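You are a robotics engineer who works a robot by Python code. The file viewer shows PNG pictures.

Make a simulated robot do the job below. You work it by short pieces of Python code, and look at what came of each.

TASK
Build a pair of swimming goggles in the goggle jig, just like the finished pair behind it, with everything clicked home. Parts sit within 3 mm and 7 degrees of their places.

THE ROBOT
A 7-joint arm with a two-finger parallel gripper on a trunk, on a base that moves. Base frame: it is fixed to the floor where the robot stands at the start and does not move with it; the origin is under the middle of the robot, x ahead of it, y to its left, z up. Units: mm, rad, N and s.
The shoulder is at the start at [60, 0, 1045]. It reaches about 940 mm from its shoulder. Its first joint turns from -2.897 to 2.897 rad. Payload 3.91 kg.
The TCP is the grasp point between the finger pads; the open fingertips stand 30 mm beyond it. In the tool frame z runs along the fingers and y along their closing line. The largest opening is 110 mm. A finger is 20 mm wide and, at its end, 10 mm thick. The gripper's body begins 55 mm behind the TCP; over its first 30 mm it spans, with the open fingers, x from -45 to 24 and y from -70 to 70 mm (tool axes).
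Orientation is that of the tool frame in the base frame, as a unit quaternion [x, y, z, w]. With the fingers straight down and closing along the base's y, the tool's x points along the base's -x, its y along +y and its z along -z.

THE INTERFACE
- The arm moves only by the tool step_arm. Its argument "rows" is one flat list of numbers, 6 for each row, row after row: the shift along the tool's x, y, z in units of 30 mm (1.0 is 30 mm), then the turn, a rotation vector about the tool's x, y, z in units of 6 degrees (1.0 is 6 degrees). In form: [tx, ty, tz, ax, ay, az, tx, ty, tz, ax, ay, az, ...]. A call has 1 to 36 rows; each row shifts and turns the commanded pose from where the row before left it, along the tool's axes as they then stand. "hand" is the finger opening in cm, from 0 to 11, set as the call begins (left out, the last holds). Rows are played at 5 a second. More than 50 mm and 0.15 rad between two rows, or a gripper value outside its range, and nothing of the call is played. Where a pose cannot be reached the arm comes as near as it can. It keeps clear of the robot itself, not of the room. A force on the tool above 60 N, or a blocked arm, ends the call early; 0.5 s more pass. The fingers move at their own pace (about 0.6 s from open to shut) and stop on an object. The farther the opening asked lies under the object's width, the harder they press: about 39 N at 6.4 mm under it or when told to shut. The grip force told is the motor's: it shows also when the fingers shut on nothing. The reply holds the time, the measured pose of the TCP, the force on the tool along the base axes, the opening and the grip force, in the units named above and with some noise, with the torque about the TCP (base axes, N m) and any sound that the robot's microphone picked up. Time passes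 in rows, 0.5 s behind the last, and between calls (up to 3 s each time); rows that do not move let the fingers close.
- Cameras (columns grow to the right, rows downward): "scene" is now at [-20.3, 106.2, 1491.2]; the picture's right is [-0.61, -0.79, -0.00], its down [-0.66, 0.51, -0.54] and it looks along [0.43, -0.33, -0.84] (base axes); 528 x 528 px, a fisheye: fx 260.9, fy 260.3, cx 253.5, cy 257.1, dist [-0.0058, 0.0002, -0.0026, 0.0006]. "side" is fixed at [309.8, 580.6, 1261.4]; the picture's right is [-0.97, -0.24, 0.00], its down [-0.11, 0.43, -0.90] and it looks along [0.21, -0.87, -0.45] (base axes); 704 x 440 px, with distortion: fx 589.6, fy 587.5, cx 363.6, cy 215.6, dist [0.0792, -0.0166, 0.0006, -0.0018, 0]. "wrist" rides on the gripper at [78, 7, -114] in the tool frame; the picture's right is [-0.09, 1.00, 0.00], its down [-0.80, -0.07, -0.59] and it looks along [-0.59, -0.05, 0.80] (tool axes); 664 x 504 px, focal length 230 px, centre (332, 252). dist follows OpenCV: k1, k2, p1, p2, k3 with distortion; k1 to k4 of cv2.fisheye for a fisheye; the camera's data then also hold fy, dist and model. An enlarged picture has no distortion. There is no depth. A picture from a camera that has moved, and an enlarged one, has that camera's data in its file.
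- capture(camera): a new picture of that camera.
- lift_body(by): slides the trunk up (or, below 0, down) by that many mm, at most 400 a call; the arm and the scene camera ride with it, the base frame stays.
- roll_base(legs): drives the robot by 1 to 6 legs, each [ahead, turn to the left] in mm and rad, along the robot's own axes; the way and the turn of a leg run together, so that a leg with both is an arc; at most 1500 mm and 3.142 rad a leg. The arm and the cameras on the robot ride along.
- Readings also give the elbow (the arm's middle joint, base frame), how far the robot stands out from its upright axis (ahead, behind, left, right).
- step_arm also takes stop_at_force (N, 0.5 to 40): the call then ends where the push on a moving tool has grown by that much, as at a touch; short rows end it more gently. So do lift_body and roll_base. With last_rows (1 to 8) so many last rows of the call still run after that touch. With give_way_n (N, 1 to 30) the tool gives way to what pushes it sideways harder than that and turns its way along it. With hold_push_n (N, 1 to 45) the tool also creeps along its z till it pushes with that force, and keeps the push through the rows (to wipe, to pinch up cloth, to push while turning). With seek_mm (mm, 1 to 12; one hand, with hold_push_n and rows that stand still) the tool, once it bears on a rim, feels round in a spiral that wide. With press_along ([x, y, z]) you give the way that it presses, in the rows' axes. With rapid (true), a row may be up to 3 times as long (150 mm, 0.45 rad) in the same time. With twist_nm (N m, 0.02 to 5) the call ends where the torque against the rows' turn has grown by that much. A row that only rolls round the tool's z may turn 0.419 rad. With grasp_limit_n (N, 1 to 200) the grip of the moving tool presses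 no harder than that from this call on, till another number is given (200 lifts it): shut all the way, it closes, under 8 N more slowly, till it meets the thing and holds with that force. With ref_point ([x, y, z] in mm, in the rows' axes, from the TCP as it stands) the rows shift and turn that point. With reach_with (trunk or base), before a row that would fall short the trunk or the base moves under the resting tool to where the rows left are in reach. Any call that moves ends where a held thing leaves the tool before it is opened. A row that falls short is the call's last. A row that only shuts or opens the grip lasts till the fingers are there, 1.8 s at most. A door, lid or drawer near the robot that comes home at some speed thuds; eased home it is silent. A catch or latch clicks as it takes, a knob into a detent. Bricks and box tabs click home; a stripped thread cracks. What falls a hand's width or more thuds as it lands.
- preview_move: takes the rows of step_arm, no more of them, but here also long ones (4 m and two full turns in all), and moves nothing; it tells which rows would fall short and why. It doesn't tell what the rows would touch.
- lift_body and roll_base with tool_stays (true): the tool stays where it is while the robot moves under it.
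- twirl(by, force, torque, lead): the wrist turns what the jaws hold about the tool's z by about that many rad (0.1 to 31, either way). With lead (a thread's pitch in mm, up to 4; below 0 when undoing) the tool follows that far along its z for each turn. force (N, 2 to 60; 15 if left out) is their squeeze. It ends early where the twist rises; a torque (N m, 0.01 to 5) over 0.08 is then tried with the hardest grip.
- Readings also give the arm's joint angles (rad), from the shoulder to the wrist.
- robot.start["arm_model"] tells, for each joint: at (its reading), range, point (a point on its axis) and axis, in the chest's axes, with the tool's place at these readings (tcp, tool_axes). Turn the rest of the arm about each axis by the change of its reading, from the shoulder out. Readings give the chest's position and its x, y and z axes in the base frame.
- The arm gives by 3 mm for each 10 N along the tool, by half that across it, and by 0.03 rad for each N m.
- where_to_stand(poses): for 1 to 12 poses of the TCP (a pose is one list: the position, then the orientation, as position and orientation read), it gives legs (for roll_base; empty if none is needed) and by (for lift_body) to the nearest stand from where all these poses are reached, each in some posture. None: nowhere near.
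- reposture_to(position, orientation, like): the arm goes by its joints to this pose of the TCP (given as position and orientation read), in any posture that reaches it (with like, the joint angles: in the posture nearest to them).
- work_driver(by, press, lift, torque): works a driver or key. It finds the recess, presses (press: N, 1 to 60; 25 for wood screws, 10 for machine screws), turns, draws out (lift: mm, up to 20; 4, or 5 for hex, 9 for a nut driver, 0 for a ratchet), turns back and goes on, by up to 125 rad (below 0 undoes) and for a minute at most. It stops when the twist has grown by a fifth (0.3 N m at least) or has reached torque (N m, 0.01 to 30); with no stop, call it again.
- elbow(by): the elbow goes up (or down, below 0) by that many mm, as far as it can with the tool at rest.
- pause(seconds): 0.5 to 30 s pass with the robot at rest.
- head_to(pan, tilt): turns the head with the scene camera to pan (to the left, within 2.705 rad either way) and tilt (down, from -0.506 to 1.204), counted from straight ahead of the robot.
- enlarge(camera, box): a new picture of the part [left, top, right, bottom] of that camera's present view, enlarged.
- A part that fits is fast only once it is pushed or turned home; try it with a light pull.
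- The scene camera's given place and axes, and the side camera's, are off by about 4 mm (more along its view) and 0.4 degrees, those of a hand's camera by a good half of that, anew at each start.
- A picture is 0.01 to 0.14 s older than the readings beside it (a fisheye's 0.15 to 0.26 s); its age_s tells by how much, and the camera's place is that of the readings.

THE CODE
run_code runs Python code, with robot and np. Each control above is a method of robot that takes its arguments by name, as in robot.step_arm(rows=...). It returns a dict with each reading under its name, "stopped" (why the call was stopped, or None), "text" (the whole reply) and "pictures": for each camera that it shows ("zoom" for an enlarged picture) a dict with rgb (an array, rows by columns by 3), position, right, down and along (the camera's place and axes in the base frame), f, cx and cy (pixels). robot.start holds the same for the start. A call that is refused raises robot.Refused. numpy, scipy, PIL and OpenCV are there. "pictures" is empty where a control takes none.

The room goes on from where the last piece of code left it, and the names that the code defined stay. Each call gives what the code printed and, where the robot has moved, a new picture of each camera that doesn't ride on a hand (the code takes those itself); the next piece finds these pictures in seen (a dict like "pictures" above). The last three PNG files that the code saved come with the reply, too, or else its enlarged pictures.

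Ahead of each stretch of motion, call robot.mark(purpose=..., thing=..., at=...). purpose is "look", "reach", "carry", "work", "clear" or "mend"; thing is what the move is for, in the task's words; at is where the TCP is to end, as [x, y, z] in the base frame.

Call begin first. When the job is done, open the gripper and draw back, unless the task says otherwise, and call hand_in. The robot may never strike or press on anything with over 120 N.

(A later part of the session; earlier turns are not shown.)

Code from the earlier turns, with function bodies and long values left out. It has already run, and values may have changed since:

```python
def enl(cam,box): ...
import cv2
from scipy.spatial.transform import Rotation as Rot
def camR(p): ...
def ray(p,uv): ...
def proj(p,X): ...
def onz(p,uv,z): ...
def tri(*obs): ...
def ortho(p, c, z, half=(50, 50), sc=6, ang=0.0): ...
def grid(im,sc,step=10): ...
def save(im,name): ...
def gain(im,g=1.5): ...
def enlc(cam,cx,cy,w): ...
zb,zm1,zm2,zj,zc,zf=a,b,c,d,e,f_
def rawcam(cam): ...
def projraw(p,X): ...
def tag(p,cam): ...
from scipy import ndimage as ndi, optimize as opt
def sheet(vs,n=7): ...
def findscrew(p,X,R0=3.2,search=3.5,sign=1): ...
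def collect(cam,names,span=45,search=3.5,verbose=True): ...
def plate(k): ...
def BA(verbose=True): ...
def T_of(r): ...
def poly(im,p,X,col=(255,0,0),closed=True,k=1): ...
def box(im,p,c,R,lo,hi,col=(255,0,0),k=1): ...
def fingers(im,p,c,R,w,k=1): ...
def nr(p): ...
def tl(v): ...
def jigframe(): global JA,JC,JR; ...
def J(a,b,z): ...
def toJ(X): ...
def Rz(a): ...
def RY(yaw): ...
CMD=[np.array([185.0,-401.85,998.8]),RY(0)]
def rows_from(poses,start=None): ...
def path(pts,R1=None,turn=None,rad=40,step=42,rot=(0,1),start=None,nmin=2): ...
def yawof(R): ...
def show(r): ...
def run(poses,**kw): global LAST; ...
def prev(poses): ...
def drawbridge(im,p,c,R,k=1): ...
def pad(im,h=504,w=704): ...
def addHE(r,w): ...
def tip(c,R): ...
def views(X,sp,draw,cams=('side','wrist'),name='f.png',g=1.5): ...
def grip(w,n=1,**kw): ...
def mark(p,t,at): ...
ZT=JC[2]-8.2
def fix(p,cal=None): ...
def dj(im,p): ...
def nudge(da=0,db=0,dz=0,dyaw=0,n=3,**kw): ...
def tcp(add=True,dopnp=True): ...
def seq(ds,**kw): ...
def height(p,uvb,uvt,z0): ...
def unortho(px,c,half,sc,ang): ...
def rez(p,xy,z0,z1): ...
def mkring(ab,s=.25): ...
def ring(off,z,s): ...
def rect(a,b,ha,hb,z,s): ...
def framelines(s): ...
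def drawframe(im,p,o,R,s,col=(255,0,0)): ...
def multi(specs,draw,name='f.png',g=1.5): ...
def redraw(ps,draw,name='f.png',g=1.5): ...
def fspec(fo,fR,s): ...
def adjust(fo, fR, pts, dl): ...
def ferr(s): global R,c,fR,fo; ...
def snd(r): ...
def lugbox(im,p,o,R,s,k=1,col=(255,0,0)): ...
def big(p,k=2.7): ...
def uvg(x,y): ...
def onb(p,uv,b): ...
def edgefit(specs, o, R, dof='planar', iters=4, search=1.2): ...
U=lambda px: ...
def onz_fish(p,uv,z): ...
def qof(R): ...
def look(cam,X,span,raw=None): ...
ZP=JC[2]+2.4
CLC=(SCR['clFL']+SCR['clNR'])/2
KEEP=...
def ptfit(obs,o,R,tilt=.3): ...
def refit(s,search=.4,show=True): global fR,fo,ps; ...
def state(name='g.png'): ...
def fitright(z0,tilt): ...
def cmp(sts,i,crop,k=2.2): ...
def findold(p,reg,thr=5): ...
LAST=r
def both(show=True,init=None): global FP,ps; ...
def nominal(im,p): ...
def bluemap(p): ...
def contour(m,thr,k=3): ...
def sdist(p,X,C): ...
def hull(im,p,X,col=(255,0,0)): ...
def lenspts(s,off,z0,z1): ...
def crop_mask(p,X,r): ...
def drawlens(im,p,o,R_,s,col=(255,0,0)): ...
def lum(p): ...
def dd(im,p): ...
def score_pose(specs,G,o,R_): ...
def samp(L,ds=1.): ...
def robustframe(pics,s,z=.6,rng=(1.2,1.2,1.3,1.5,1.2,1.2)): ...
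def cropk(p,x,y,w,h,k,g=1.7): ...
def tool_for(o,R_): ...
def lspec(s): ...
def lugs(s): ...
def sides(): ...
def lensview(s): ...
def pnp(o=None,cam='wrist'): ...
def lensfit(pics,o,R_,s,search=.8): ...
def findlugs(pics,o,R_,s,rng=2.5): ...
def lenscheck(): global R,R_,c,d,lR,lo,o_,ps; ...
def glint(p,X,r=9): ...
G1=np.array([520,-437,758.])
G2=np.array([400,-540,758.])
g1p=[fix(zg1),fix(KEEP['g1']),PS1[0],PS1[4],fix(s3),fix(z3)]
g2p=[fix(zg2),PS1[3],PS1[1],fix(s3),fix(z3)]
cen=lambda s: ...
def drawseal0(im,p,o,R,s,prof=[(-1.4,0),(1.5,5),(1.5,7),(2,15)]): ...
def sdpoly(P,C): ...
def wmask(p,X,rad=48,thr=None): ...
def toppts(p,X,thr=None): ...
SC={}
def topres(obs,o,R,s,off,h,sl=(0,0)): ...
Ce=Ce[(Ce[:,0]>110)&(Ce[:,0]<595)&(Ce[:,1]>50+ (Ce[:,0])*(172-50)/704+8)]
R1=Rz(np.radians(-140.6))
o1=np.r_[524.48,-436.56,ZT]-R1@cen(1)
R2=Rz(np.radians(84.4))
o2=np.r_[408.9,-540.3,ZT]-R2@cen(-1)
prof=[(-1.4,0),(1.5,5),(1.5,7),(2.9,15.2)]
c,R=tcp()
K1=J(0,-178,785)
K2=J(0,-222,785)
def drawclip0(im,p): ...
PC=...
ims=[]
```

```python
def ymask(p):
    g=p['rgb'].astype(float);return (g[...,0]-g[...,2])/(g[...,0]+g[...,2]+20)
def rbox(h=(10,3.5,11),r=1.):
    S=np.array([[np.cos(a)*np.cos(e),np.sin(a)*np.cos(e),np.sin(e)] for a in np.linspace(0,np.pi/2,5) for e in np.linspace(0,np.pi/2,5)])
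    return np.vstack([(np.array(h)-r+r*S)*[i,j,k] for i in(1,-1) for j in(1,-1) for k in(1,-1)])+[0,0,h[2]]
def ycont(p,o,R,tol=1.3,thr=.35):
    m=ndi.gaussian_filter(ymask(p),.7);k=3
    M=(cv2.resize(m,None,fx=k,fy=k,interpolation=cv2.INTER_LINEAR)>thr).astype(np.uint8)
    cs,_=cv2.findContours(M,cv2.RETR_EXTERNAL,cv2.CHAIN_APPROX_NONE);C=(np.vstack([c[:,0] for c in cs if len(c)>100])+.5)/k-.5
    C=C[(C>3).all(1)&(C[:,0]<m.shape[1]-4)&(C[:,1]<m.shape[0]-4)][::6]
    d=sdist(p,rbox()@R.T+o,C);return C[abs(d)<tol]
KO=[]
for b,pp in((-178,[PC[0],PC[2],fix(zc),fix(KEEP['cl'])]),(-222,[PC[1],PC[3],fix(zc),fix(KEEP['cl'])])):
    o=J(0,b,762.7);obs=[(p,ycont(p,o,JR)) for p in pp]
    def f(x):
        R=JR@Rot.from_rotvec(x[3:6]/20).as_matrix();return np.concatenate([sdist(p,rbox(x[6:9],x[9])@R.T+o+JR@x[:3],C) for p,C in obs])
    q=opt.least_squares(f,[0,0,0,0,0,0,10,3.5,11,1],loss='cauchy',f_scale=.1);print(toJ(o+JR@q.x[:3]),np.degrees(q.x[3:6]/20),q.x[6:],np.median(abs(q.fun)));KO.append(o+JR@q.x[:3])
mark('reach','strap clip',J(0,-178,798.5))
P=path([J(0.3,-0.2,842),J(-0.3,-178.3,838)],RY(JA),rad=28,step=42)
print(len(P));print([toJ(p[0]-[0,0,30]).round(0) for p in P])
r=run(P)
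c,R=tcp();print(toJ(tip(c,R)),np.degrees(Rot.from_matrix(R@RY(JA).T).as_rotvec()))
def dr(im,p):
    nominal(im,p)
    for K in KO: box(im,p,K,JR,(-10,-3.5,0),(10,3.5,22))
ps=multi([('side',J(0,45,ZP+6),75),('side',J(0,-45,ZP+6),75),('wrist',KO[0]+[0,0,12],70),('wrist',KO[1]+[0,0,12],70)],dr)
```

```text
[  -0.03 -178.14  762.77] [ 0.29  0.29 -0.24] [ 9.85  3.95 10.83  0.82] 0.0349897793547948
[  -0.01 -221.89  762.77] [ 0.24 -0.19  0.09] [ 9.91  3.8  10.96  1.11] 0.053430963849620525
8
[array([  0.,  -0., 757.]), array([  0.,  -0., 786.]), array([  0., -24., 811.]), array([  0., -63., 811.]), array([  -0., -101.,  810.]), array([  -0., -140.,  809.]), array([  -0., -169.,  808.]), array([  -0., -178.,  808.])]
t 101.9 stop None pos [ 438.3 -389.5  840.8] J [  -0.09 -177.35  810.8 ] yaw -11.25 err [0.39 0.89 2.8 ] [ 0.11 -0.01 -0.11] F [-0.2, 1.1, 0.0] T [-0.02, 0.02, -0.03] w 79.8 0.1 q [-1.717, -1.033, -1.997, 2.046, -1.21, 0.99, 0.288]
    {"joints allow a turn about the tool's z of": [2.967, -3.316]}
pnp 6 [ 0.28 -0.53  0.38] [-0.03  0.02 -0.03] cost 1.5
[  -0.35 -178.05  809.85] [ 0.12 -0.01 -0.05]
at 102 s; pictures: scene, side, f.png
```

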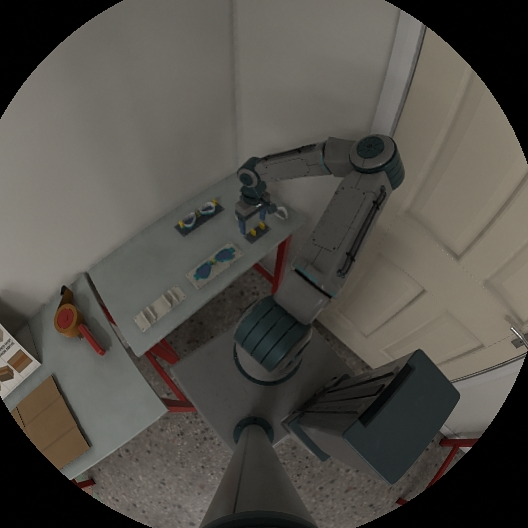

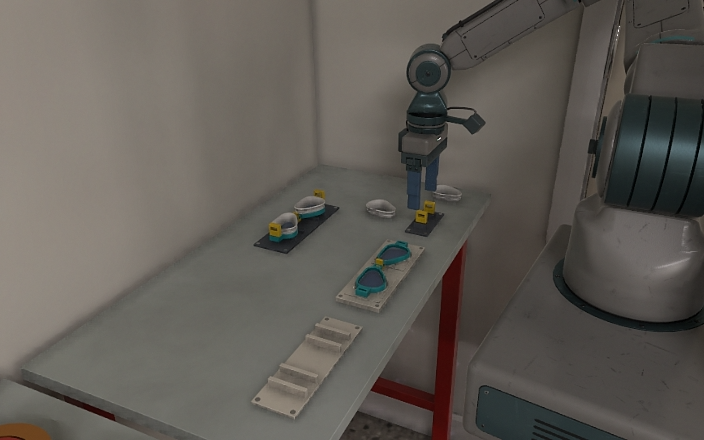

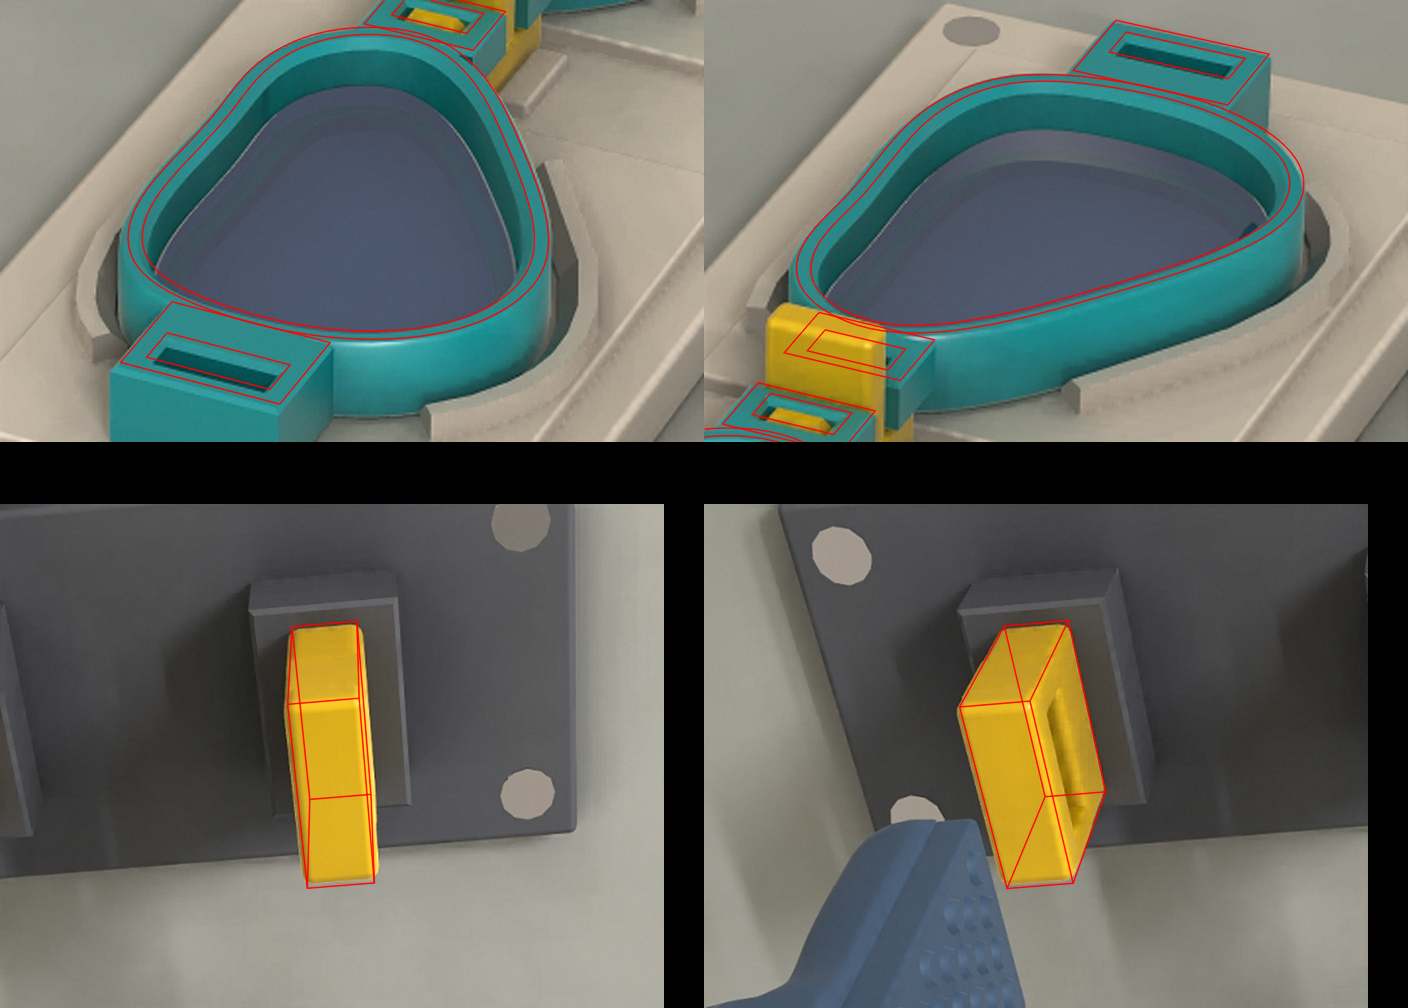

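```python
G1=o1+R1@cen(1)+[0,0,9];G2=o2+R2@cen(-1)+[0,0,9]
SE=multi([('side',G1,85),('side',G2,85),('wrist',G1,100),('wrist',G2,110),('scene',G1,100),('scene',G2,100)],lambda im,p:(drawseal0(im,p,o1,R1,1,prof),drawseal0(im,p,o2,R2,-1,prof)),'g.png')
FS=[look('side',J(0,45,ZP+6),80),look('side',J(0,-45,ZP+6),80),look('scene',J(0,0,ZP+6),180),look('wrist',J(0,-45,ZP+6),140)]
P=path([J(-0.15,-178.35,797.2)],RY(JA),step=14)
r=run(P,hand=2.4)
c,R=tcp();print(toJ(tip(c,R)),np.degrees(Rot.from_matrix(R@RY(JA).T).as_rotvec()))
def dr(im,p):
    for K in KO: box(im,p,K,JR,(-10,-4,0),(10,4,22))
    fingers(im,p,c,R,LAST['width'])
ps=multi([('side',KO[0]+[0,0,12],70),('wrist',KO[0]+[0,0,12],70)],dr)
```

```text
t 103.0 stop None pos [ 439.3 -388.6  799.3] J [   0.72 -176.27  769.3 ] yaw -11.25 err [1.26 1.87 2.1 ] [ 0.11 -0.01 -0.11] F [0.6, 0.2, 0.2] T [0.02, 0.02, -0.01] w 23.9 0.0 q [-1.759, -1.094, -2.079, 2.04, -1.3, 0.935, 0.34]
    {"joints allow a turn about the tool's z of": [2.967, -3.316]}
pnp 4 [-0.5  -0.01 -1.34] [ 0.01 -0.04  0.  ] cost 3.0
[  -0.58 -178.    770.05] [ 0.1   0.08 -0.05]
at 103 s; pictures: scene, side, g.png, f.png
```

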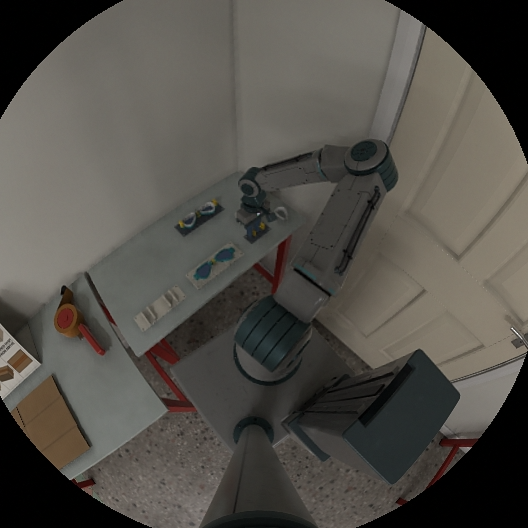

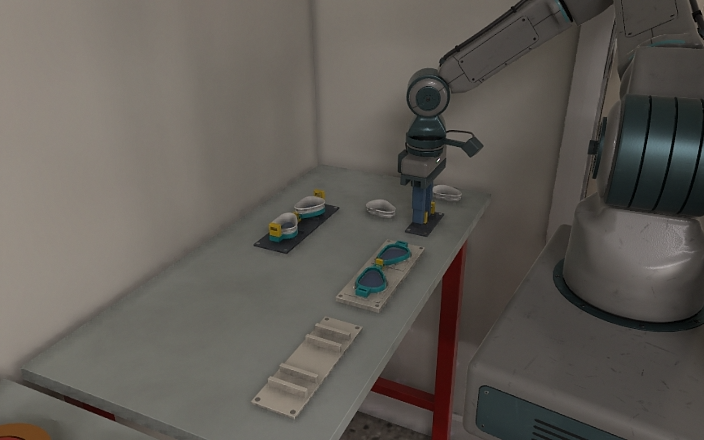

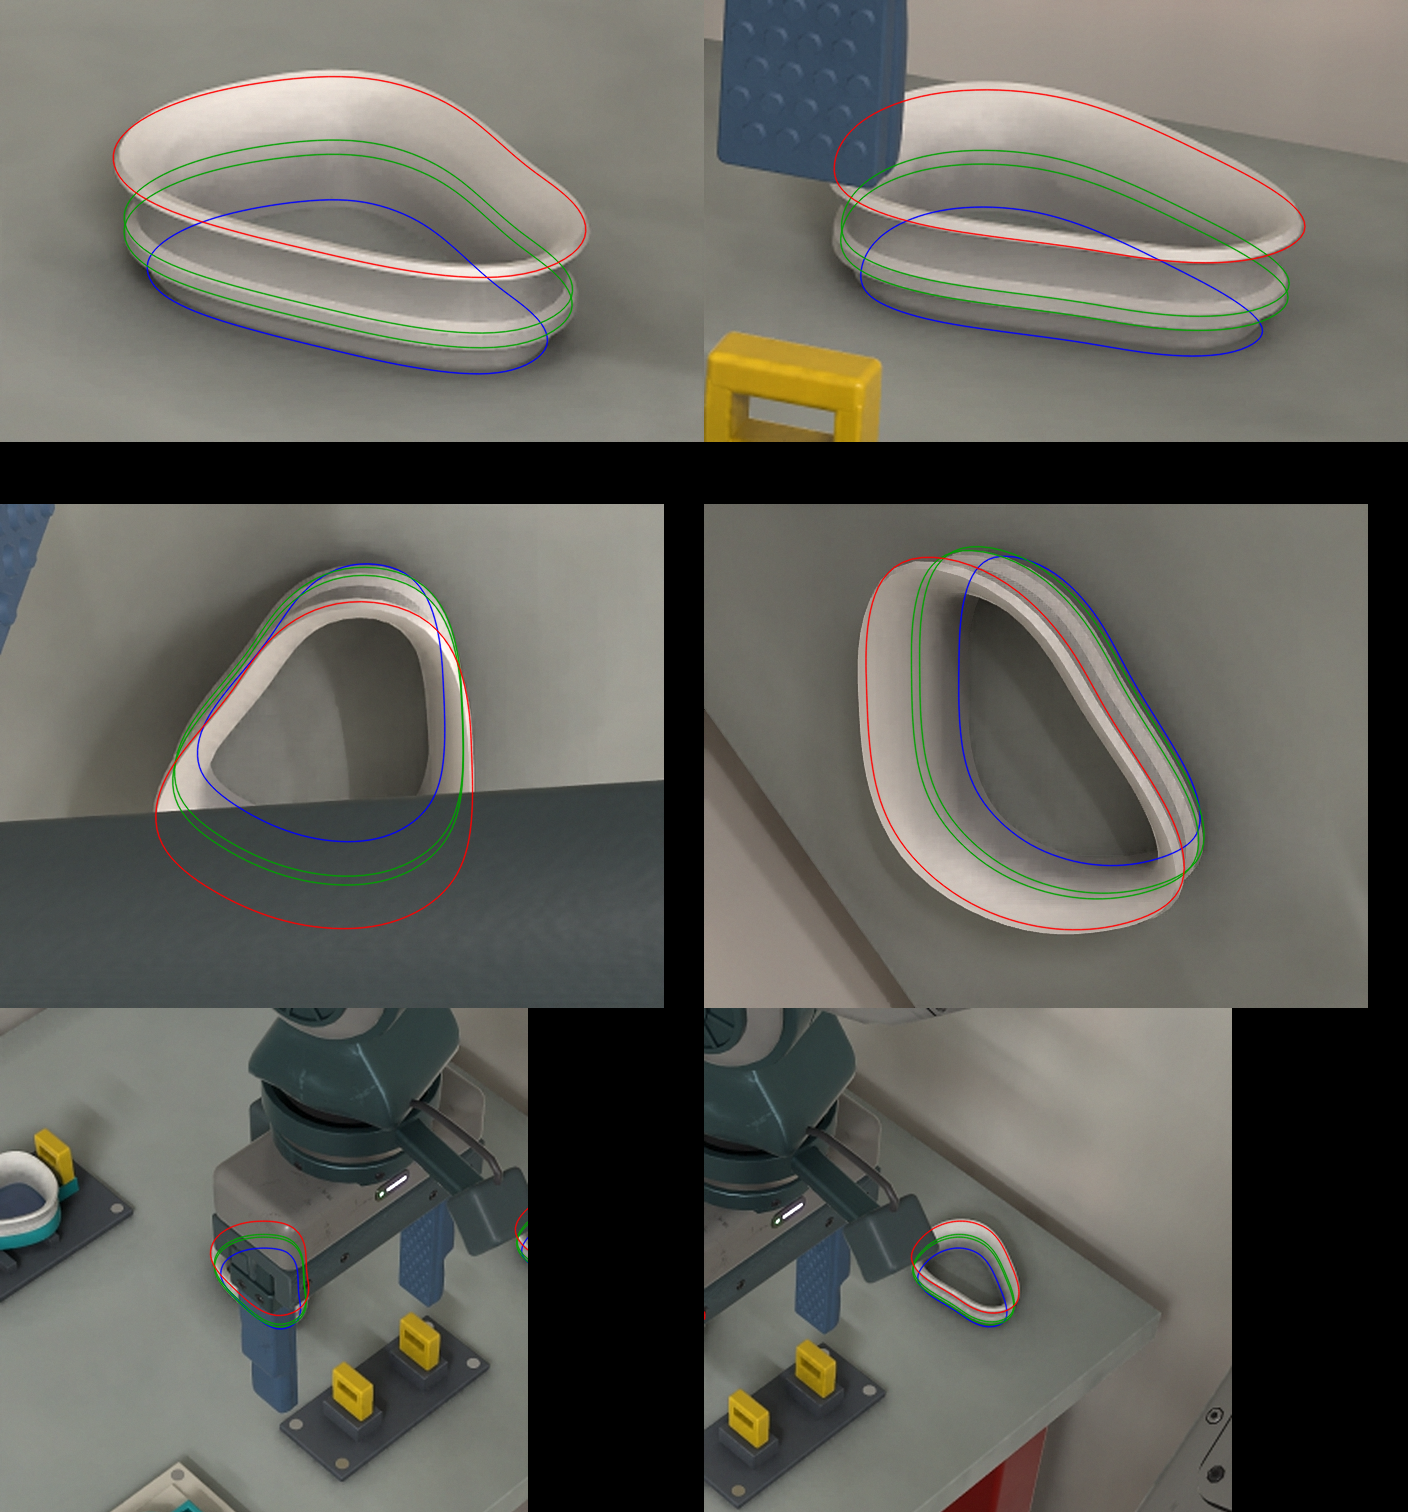

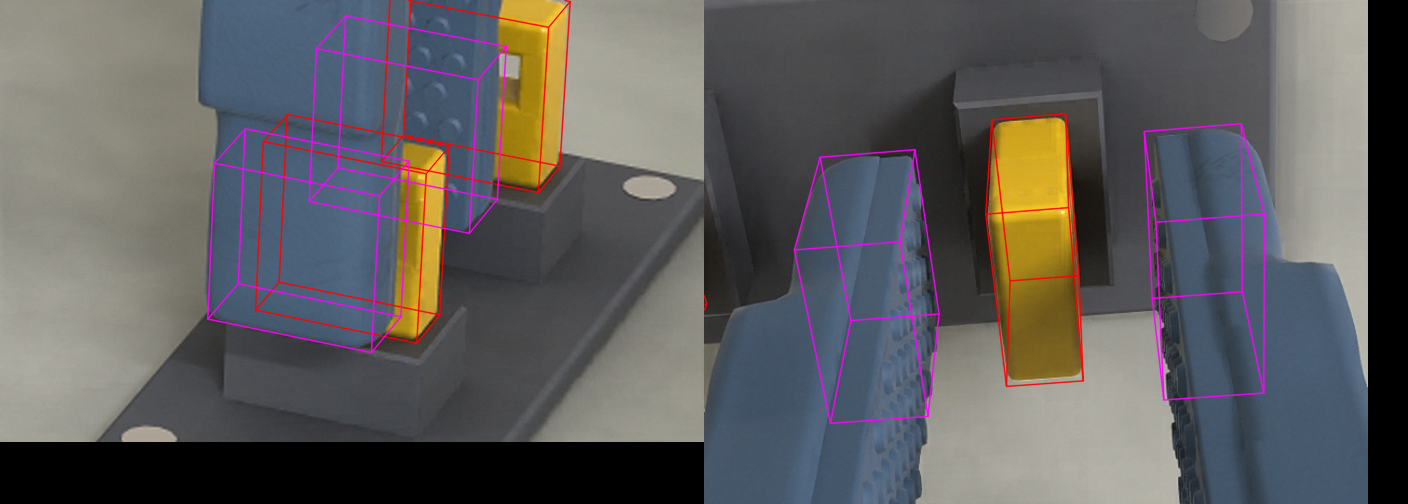

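```python
FO={}
for s,p in((1,FS[0]),(-1,FS[1])):
    FO[s]=edgefit([(p,lugs(s))],J(.2,0,ZP),JR,search=.5)
r=grip(0,1)
c,R=tcp();print(toJ(tip(c,R)))
assert 4<r['width']<9
hk=R.T@(KO[0]-c);print('clip in hand',hk)
slot=lambda s:FO[s][0]+FO[s][1]@np.array([-.4,s*79.44,9])
print(toJ(slot(1)),toJ(slot(-1)))
T=slot(1)-RY(JA)@hk
mark('carry','strap clip',T)
tj=toJ(T);c0=CMD[0].copy()
P=path([c0+[0,0,13]],step=7,nmin=3)[:-1]
P+=path([c0+[0,0,40],J(tj[0]-.2,tj[1]-.2,837),J(tj[0]-.2,tj[1]-.2,816.5)],RY(JA),rad=18,step=38,start=P[-1])
print([toJ(p[0]-[0,0,30]).round(0) for p in P])
r=run(P)
c,R=tcp();print(toJ(tip(c,R)),np.degrees(Rot.from_matrix(R@RY(JA).T).as_rotvec()))
def dr(im,p):
    box(im,p,c+R@hk,JR,(-10,-4,0),(10,4,22));box(im,p,c+R@hk,JR,(-6,-1.5,-8),(6,1.5,0),(0,0,255))
    for s in(1,-1): drawframe(im,p,*FO[s],s)
ps=multi([('side',slot(1)+[0,0,10],60),('wrist',slot(1)+[0,0,6],50),('scene',slot(1),80),('wrist',J(0,45,ZP+9),120)],dr)
```

```text
fit: n 149 inliers 147 at [ -0.36   0.63 759.21] rot [ 0.    0.   -0.62]
fit: n 124 inliers 122 at [  0.38   0.49 759.21] rot [0.   0.   0.16]
t 103.6 stop None pos [ 439.1 -389.1  799.7] J [   0.62 -176.8   769.7 ] yaw -11.25 err [1.06 1.37 2.5 ] [ 0.    0.   -0.11] F [0.5, -1.0, 0.6] T [-0.03, 0.03, -0.02] w 7.1 39.4 q [-1.758, -1.094, -2.077, 2.04, -1.302, 0.937, 0.34]
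    {'mean force': [-0.08, -0.84, 0.36], "joints allow a turn about the tool's z of": [2.967, -3.316]}
pnp 4 [ 0.15 -1.12 -0.05] [-0.02 -0.07 -0.01] cost 2.1
[  -0.8  -177.74  768.64]
clip in hand [-0.78 -0.41 35.87]
[  0.1   80.07 768.21] [  0.2  -78.96 768.21]
[array([  -0., -178.,  771.]), array([  -0., -178.,  777.]), array([  -0., -178.,  783.]), array([  -0., -175.,  802.]), array([  -0., -144.,  807.]), array([  -0., -108.,  807.]), array([ -0., -72., 807.]), array([ -1., -35., 807.]), array([ -1.,   1., 807.]), array([ -1.,  37., 807.]), array([ -1.,  69., 806.]), array([ -1.,  80., 793.]), array([ -1.,  80., 786.])]
t 106.6 stop None pos [ 488.7 -135.9  820. ] J [  0.35  81.21 790.  ] yaw -11.25 err [1.4  0.68 3.5 ] [ 0.11 -0.01 -0.11] F [0.1, -0.2, 0.1] T [0.01, 0.01, 0.0] w 7.1 39.5 q [-2.234, -0.972, -2.007, 2.367, -1.379, 0.866, 1.148]
    {"joints allow a turn about the tool's z of": [2.094, -4.189]}
pnp 8 [ 0.53 -0.82 -0.06] [-0.   -0.05 -0.06] cost 2.6
[ -1.3   80.17 789.81] [ 0.1   0.02 -0.02]
at 107 s; pictures: scene, side, f.png
```

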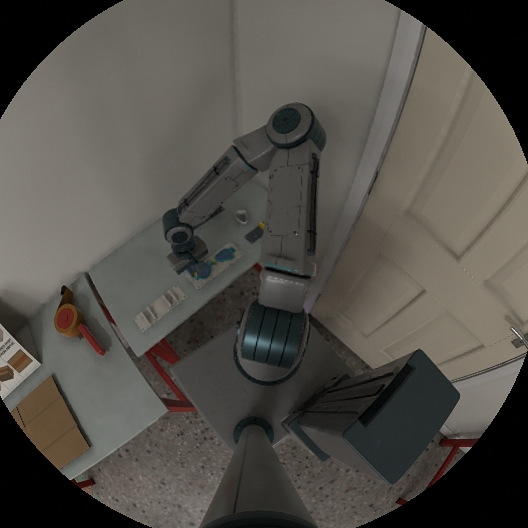

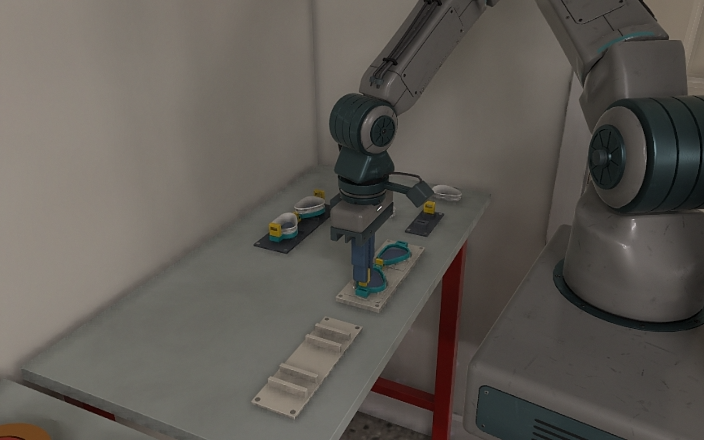

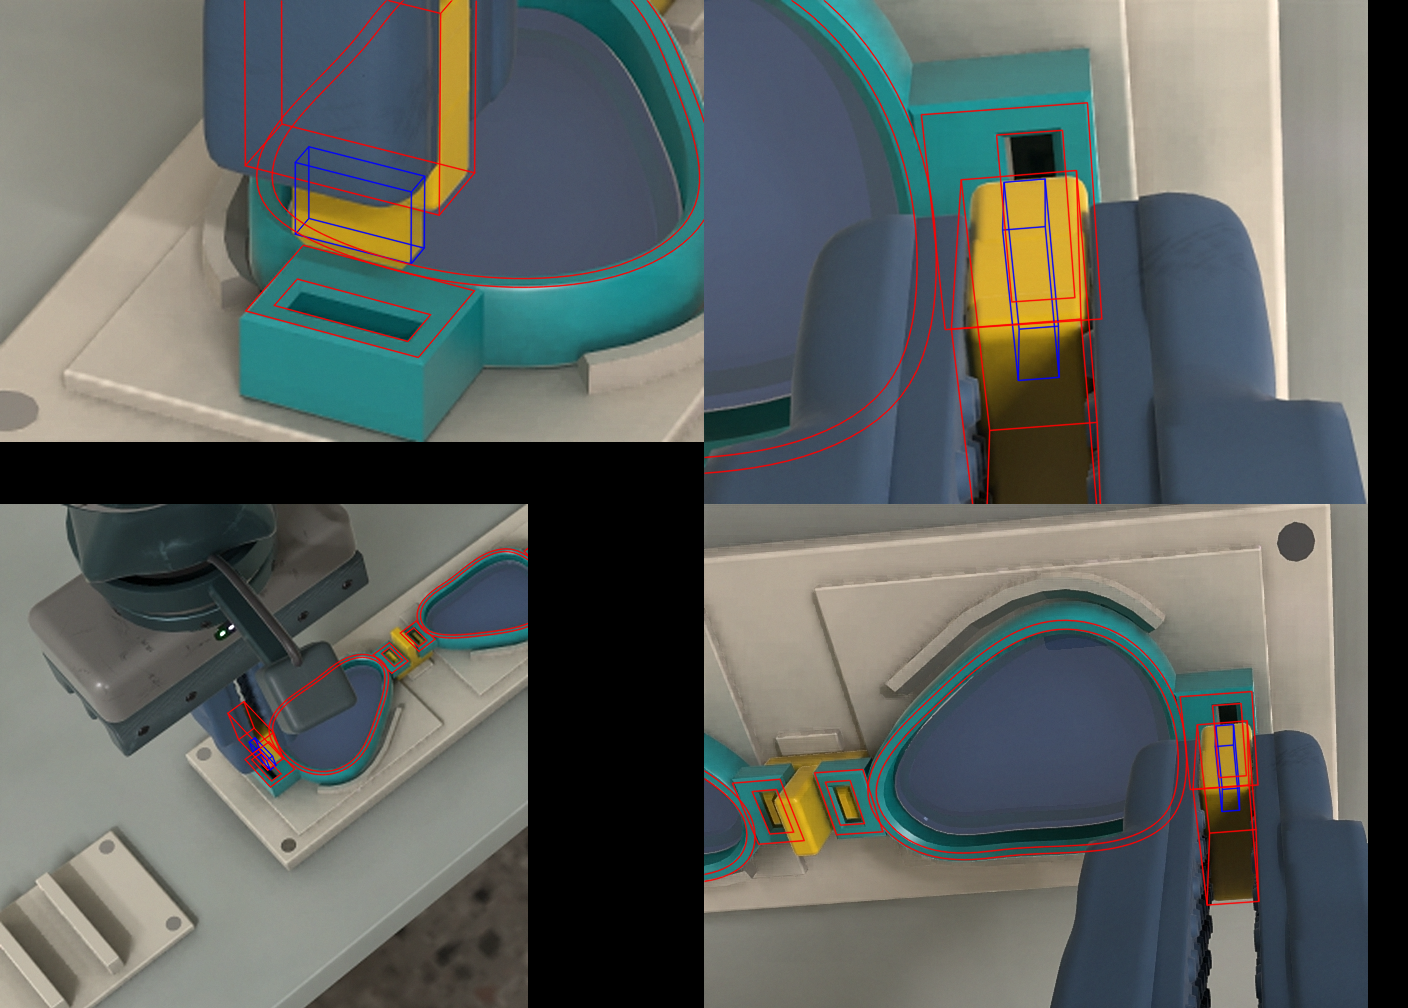

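```python
hk=np.array([-.78,.05,35.87])
r=seq([(0.7,0,-4),(0,0,-4),(0,0,-4),(0,0,-4),(0,0,-2)],stop_at_force=8)
c,R=tcp();print('clip base',toJ(c+R@hk)-[0,0,ZP+9],snd(r))
ps=multi([('side',slot(1)+[0,0,6],60),('wrist',slot(1)+[0,0,3],50)],dr)
```

```text
t 108.3 stop stopped in row 5: the force on the tool changed by as much as was asked; the commanded pose now lies on the row's line, as far along as the tool got pos [ 488.  -136.1  804.1] J [ -0.3   80.88 774.1 ] yaw -11.25 err [0.01 0.61 5.6 ] [ 0.11 -0.01 -0.11] F [-0.6, -0.7, 1.7] T [-0.05, 0.0, -0.02] w 7.1 39.1 q [-2.258, -1.002, -2.051, 2.361, -1.431, 0.853, 1.18]
    {"joints allow a turn about the tool's z of": [2.094, -4.189], 'heard': 'snap', 'stopped in row 5': "the force on the tool changed by as much as was asked; the commanded pose now lies on the row's line, as far along as the tool got"}
pnp 8 [ 0.24 -0.37  0.52] [ 0.07  0.02 -0.02] cost 2.5
clip base [ 0.52 79.92 -0.14] ['heard: snap', "stopped in row 5: the force on the tool changed by as much as was asked; the commanded pose now lies on the row's line, as far along as the tool got"]
at 108 s; pictures: scene, side, f.png
```

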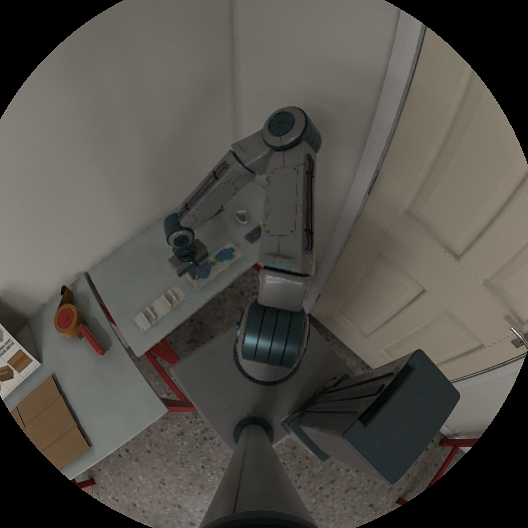

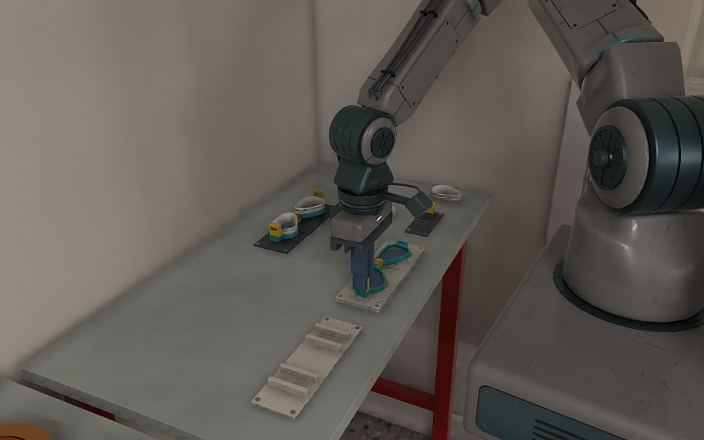

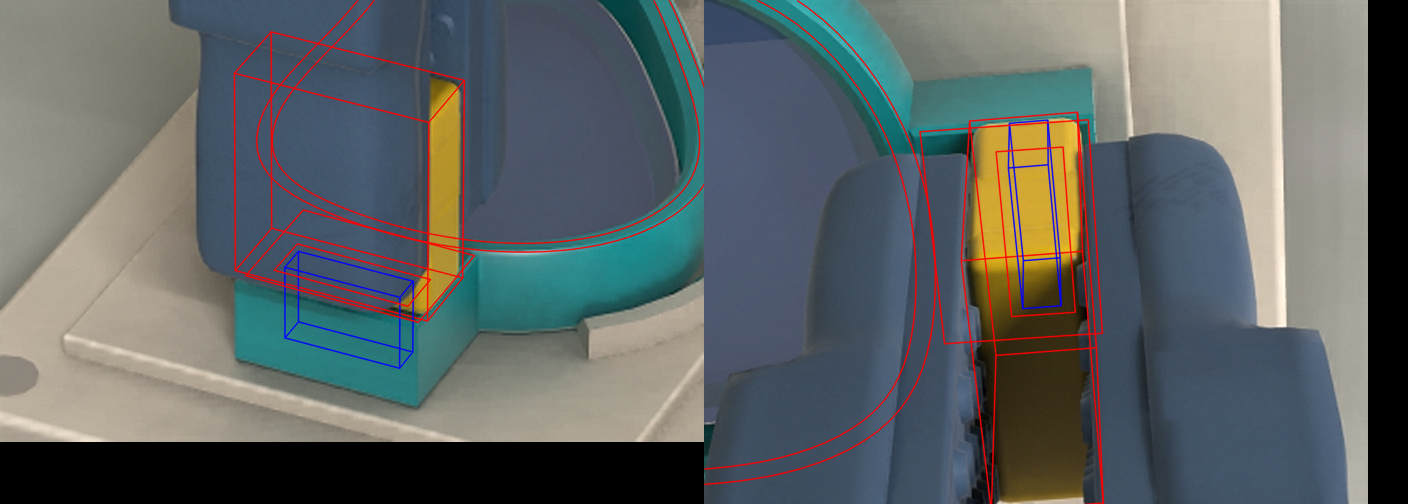

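```python
CMD[0][2]=803.
mark('work','strap clip',CMD[0]+[0,0,3])
r=seq([(0,0,1.5),(0,0,1.5)],stop_at_force=4)
c,R=tcp();print('clip base',toJ(c+R@hk)-[0,0,ZP+9],snd(r))
ps=multi([('side',slot(1)+[0,0,6],60),('side',J(0,-45,ZP+6),75),('wrist',J(0,-45,ZP+6),100),('wrist',J(5,0,ZP+6),50)],dr)
```

```text
t 109.2 stop None pos [ 489.  -136.7  806.8] J [  0.8   80.48 776.8 ] yaw -11.25 err [1.01 0.01 0.8 ] [ 0.11 -0.01 -0.11] F [0.8, 0.8, -0.2] T [0.01, 0.02, -0.02] w 7.1 39.2 q [-2.257, -0.998, -2.044, 2.36, -1.426, 0.855, 1.176]
    {"joints allow a turn about the tool's z of": [2.094, -4.189]}
pnp 8 [ 1.68 -0.04  1.43] [ 0.    0.06 -0.02] cost 5.4
clip base [ 1.43 80.81  1.96] []
at 109 s; pictures: scene, side, f.png
```

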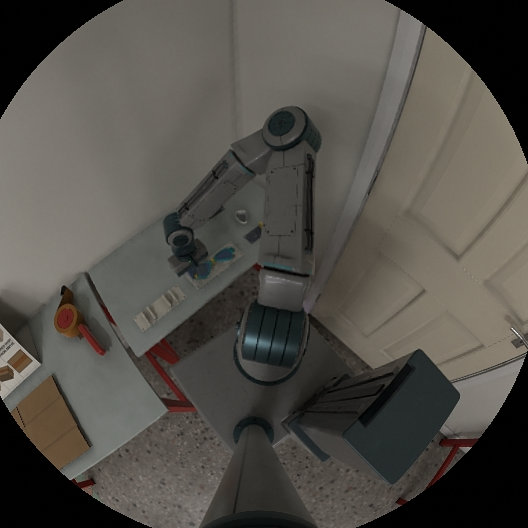

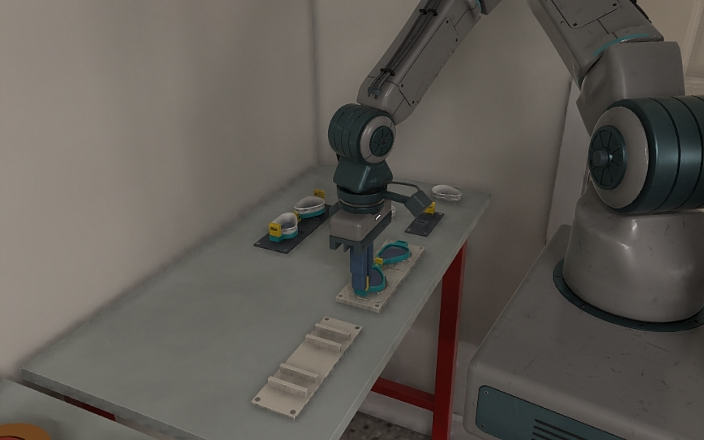

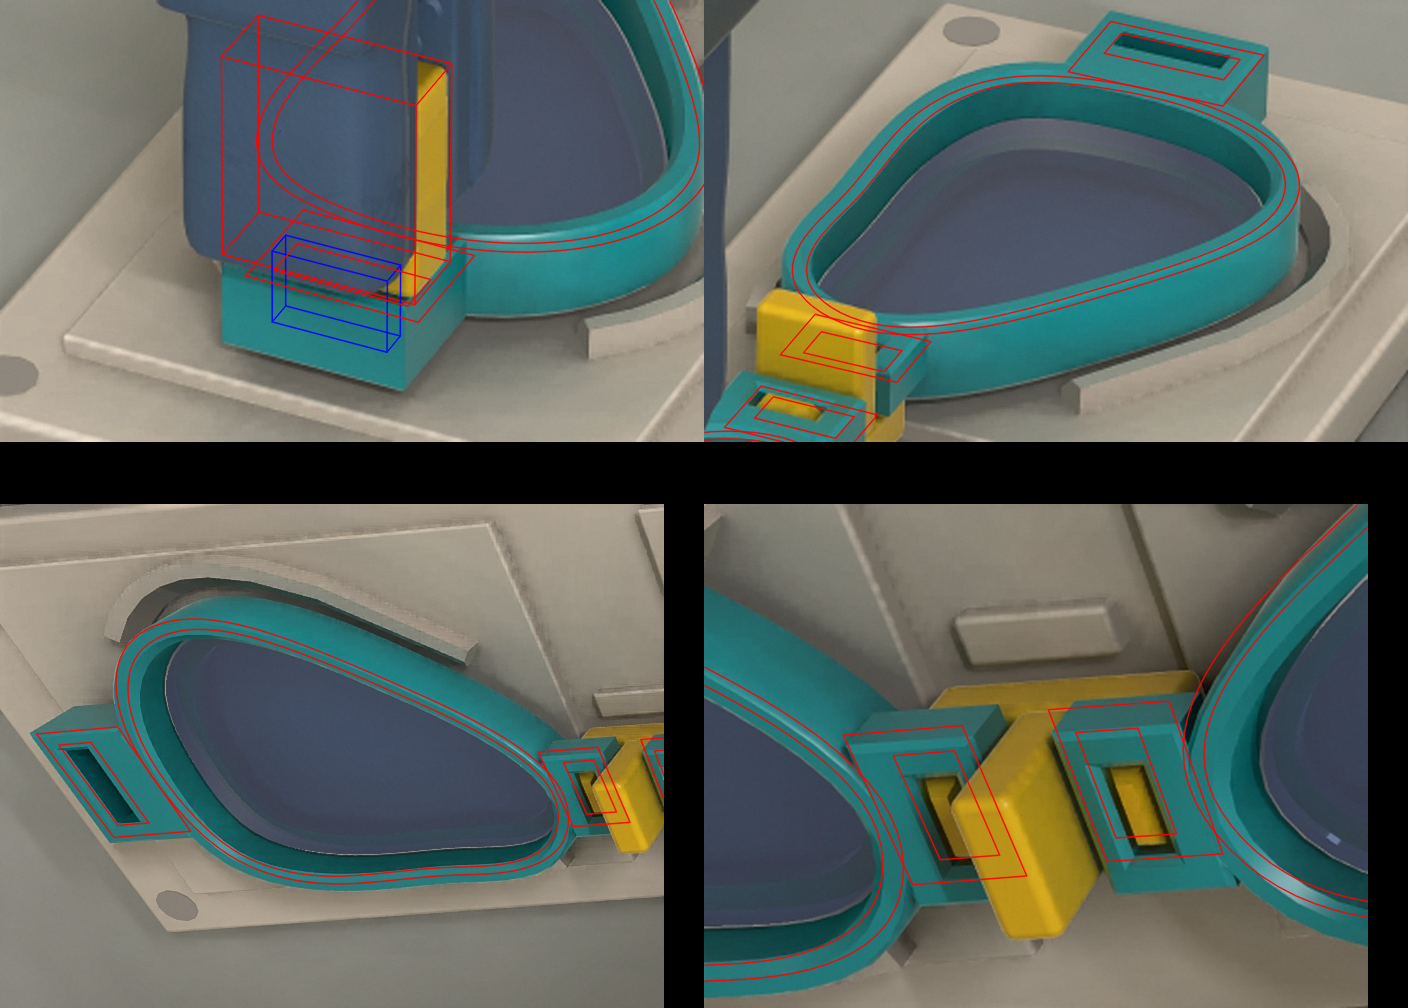

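```python
r=seq([(-.6,-.2,-2.5),(0,0,-2.2)],stop_at_force=4)
c,R=tcp();print('clip base',toJ(c+R@hk)-[0,0,ZP+9],snd(r))
assert (c+R@hk)[2]<ZP+9.7
mark('clear','strap clip',CMD[0]+[0,0,35])
r=grip(2.4,1)
mark('reach','strap clip',J(0,-222,798.7))
c0=CMD[0].copy()
P=path([np.r_[c0[:2],845],J(0.3,-222.3,845),J(0.3,-222.3,797)],RY(JA),rad=20,step=40)
print([toJ(p[0]-[0,0,30]).round(0) for p in P])
```

```text
t 110.4 stop stopped in row 2: the force on the tool changed by as much as was asked; the commanded pose now lies on the row's line, as far along as the tool got pos [ 488.  -137.5  804.8] J [ -0.03  79.5  774.8 ] yaw -11.25 err [ 0.64 -0.71  3.5 ] [ 0.    0.   -0.11] F [0.3, 0.2, 1.1] T [-0.03, 0.01, 0.02] w 7.1 39.2 q [-2.257, -1.002, -2.051, 2.361, -1.433, 0.853, 1.18]
    {"joints allow a turn about the tool's z of": [2.094, -4.189], 'stopped in row 2': "the force on the tool changed by as much as was asked; the commanded pose now lies on the row's line, as far along as the tool got"}
pnp 8 [-0.45 -1.01 -0.02] [ 0.02  0.   -0.05] cost 2.8
clip base [ 0.41 79.63 -0.12] ["stopped in row 2: the force on the tool changed by as much as was asked; the commanded pose now lies on the row's line, as far along as the tool got"]
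t 110.9 stop None pos [ 488.  -137.5  804.8] J [ -0.03  79.5  774.8 ] yaw -11.25 err [ 0.64 -0.71  3.5 ] [ 0.    0.   -0.11] F [-0.5, 0.3, -0.5] T [-0.01, -0.02, -0.03] w 24.1 0.1 q [-2.258, -1.002, -2.051, 2.361, -1.433, 0.855, 1.18]
    {'mean force': [-0.19, -0.12, 0.08], "joints allow a turn about the tool's z of": [2.094, -4.189]}
[array([ -1.,  80., 777.]), array([ -1.,  80., 795.]), array([ -1.,  62., 815.]), array([ -1.,  24., 815.]), array([ -0., -15., 815.]), array([ -0., -54., 815.]), array([ -0., -93., 815.]), array([  -0., -132.,  815.]), array([   0., -170.,  815.]), array([   0., -209.,  814.]), array([   0., -222.,  791.]), array([   0., -222.,  773.]), array([   0., -222.,  767.])]
at 111 s; pictures: scene, side, 1532_zoom.png, 1533_zoom.png, 1534_zoom.png
```

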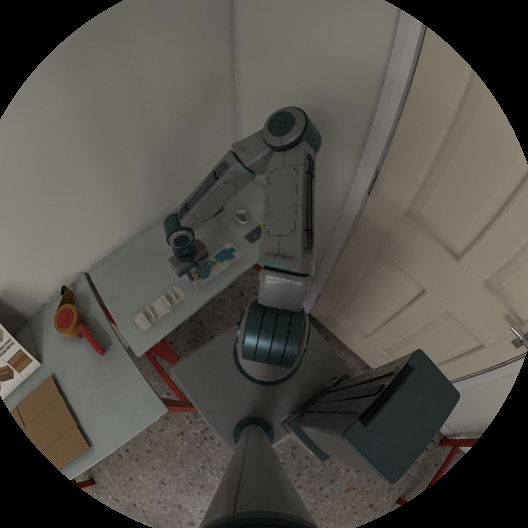

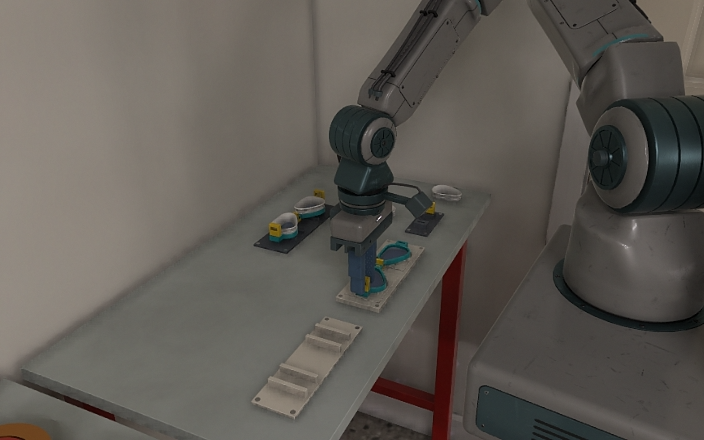

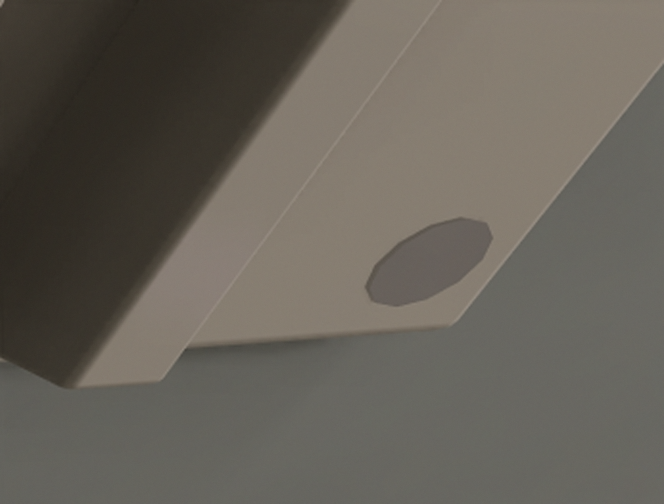

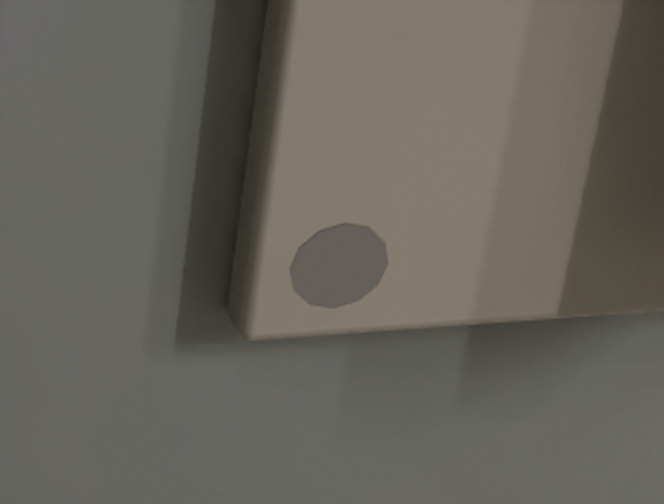

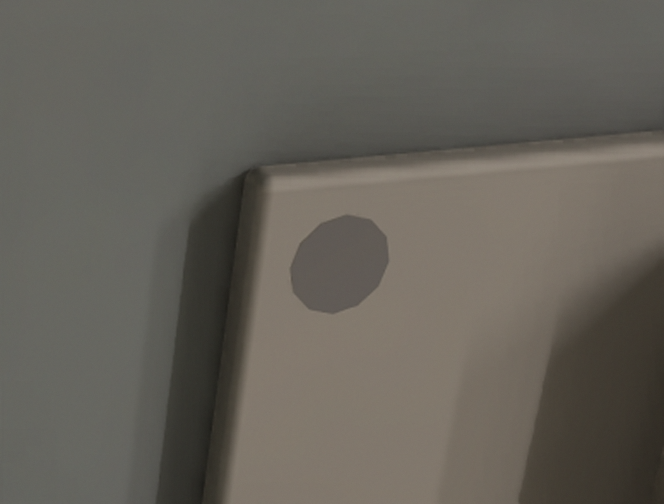

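```python
CMD[0][2]=802.8;c0=CMD[0].copy()
P=path([np.r_[c0[:2],842],J(0.3,-222.3,842),J(0.3,-222.3,797)],RY(JA),rad=22,step=36)
print([toJ(p[0]-[0,0,30]).round(0) for p in P])
P=[p for p in P if toJ(p[0])[1]>-190]
b0=toJ(P[-1][0])[1]
P+=[(J(.3,b,z),RY(JA)) for b,z in [(b0+(-222.3-b0)*.55,841),(b0+(-222.3-b0)*.88,835),(-222.3,824),(-222.3,811),(-222.3,801),(-222.3,797)]]
print([toJ(p[0]-[0,0,30]).round(0) for p in P])
r=run(P)
c,R=tcp();print(toJ(tip(c,R)),np.degrees(Rot.from_matrix(R@RY(JA).T).as_rotvec()))
FS=[look('side',J(0,45,ZP+10),85),look('side',J(0,-45,ZP+6),80),look('wrist',J(0,-45,ZP+6),140)]
FO[-1]=edgefit([(FS[1],lugs(-1))],*FO[-1],search=.6)
def dr2(im,p):
    box(im,p,KO[1],JR,(-10,-4,0),(10,4,22));fingers(im,p,c,R,LAST['width'])
    for s in(1,-1): drawframe(im,p,*FO[s],s)
ps=multi([('side',KO[1]+[0,0,12],70),('wrist',KO[1]+[0,0,12],70),('side',J(0,45,ZP+10),85),('side',J(0,-45,ZP+6),80)],dr2)
```

```text
[array([ -1.,  80., 778.]), array([ -1.,  80., 793.]), array([ -1.,  66., 811.]), array([ -1.,  32., 812.]), array([ -0.,  -3., 812.]), array([ -0., -38., 812.]), array([ -0., -74., 812.]), array([  -0., -109.,  812.]), array([   0., -144.,  812.]), array([   0., -180.,  812.]), array([   0., -213.,  809.]), array([   0., -222.,  787.]), array([   0., -222.,  772.]), array([   0., -222.,  767.])]
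[array([ -1.,  80., 778.]), array([ -1.,  80., 793.]), array([ -1.,  66., 811.]), array([ -1.,  32., 812.]), array([ -0.,  -3., 812.]), array([ -0., -38., 812.]), array([ -0., -74., 812.]), array([  -0., -109.,  812.]), array([   0., -144.,  812.]), array([   0., -180.,  812.]), array([   0., -203.,  811.]), array([   0., -217.,  805.]), array([   0., -222.,  794.]), array([   0., -222.,  781.]), array([   0., -222.,  771.]), array([   0., -222.,  767.])]
t 114.5 stop None pos [ 431.8 -434.   799.7] J [   2.14 -222.27  769.7 ] yaw -11.25 err [ 1.81 -0.32  2.7 ] [ 0.11 -0.01 -0.11] F [0.8, 0.4, -0.5] T [-0.02, -0.03, 0.02] w 24.1 0.0 q [-1.724, -1.127, -2.079, 1.932, -1.267, 0.974, 0.201]
    {"joints allow a turn about the tool's z of": [2.967, -3.142]}
pnp 5 [ 0.23  0.02 -0.29] [ 0.02 -0.07  0.06] cost 1.0
[   1.19 -222.    768.86] [ 0.16  0.03 -0.03]
fit: n 124 inliers 118 at [  0.25   0.22 759.21] rot [0.   0.   0.18]
at 114 s; pictures: scene, side, f.png
```

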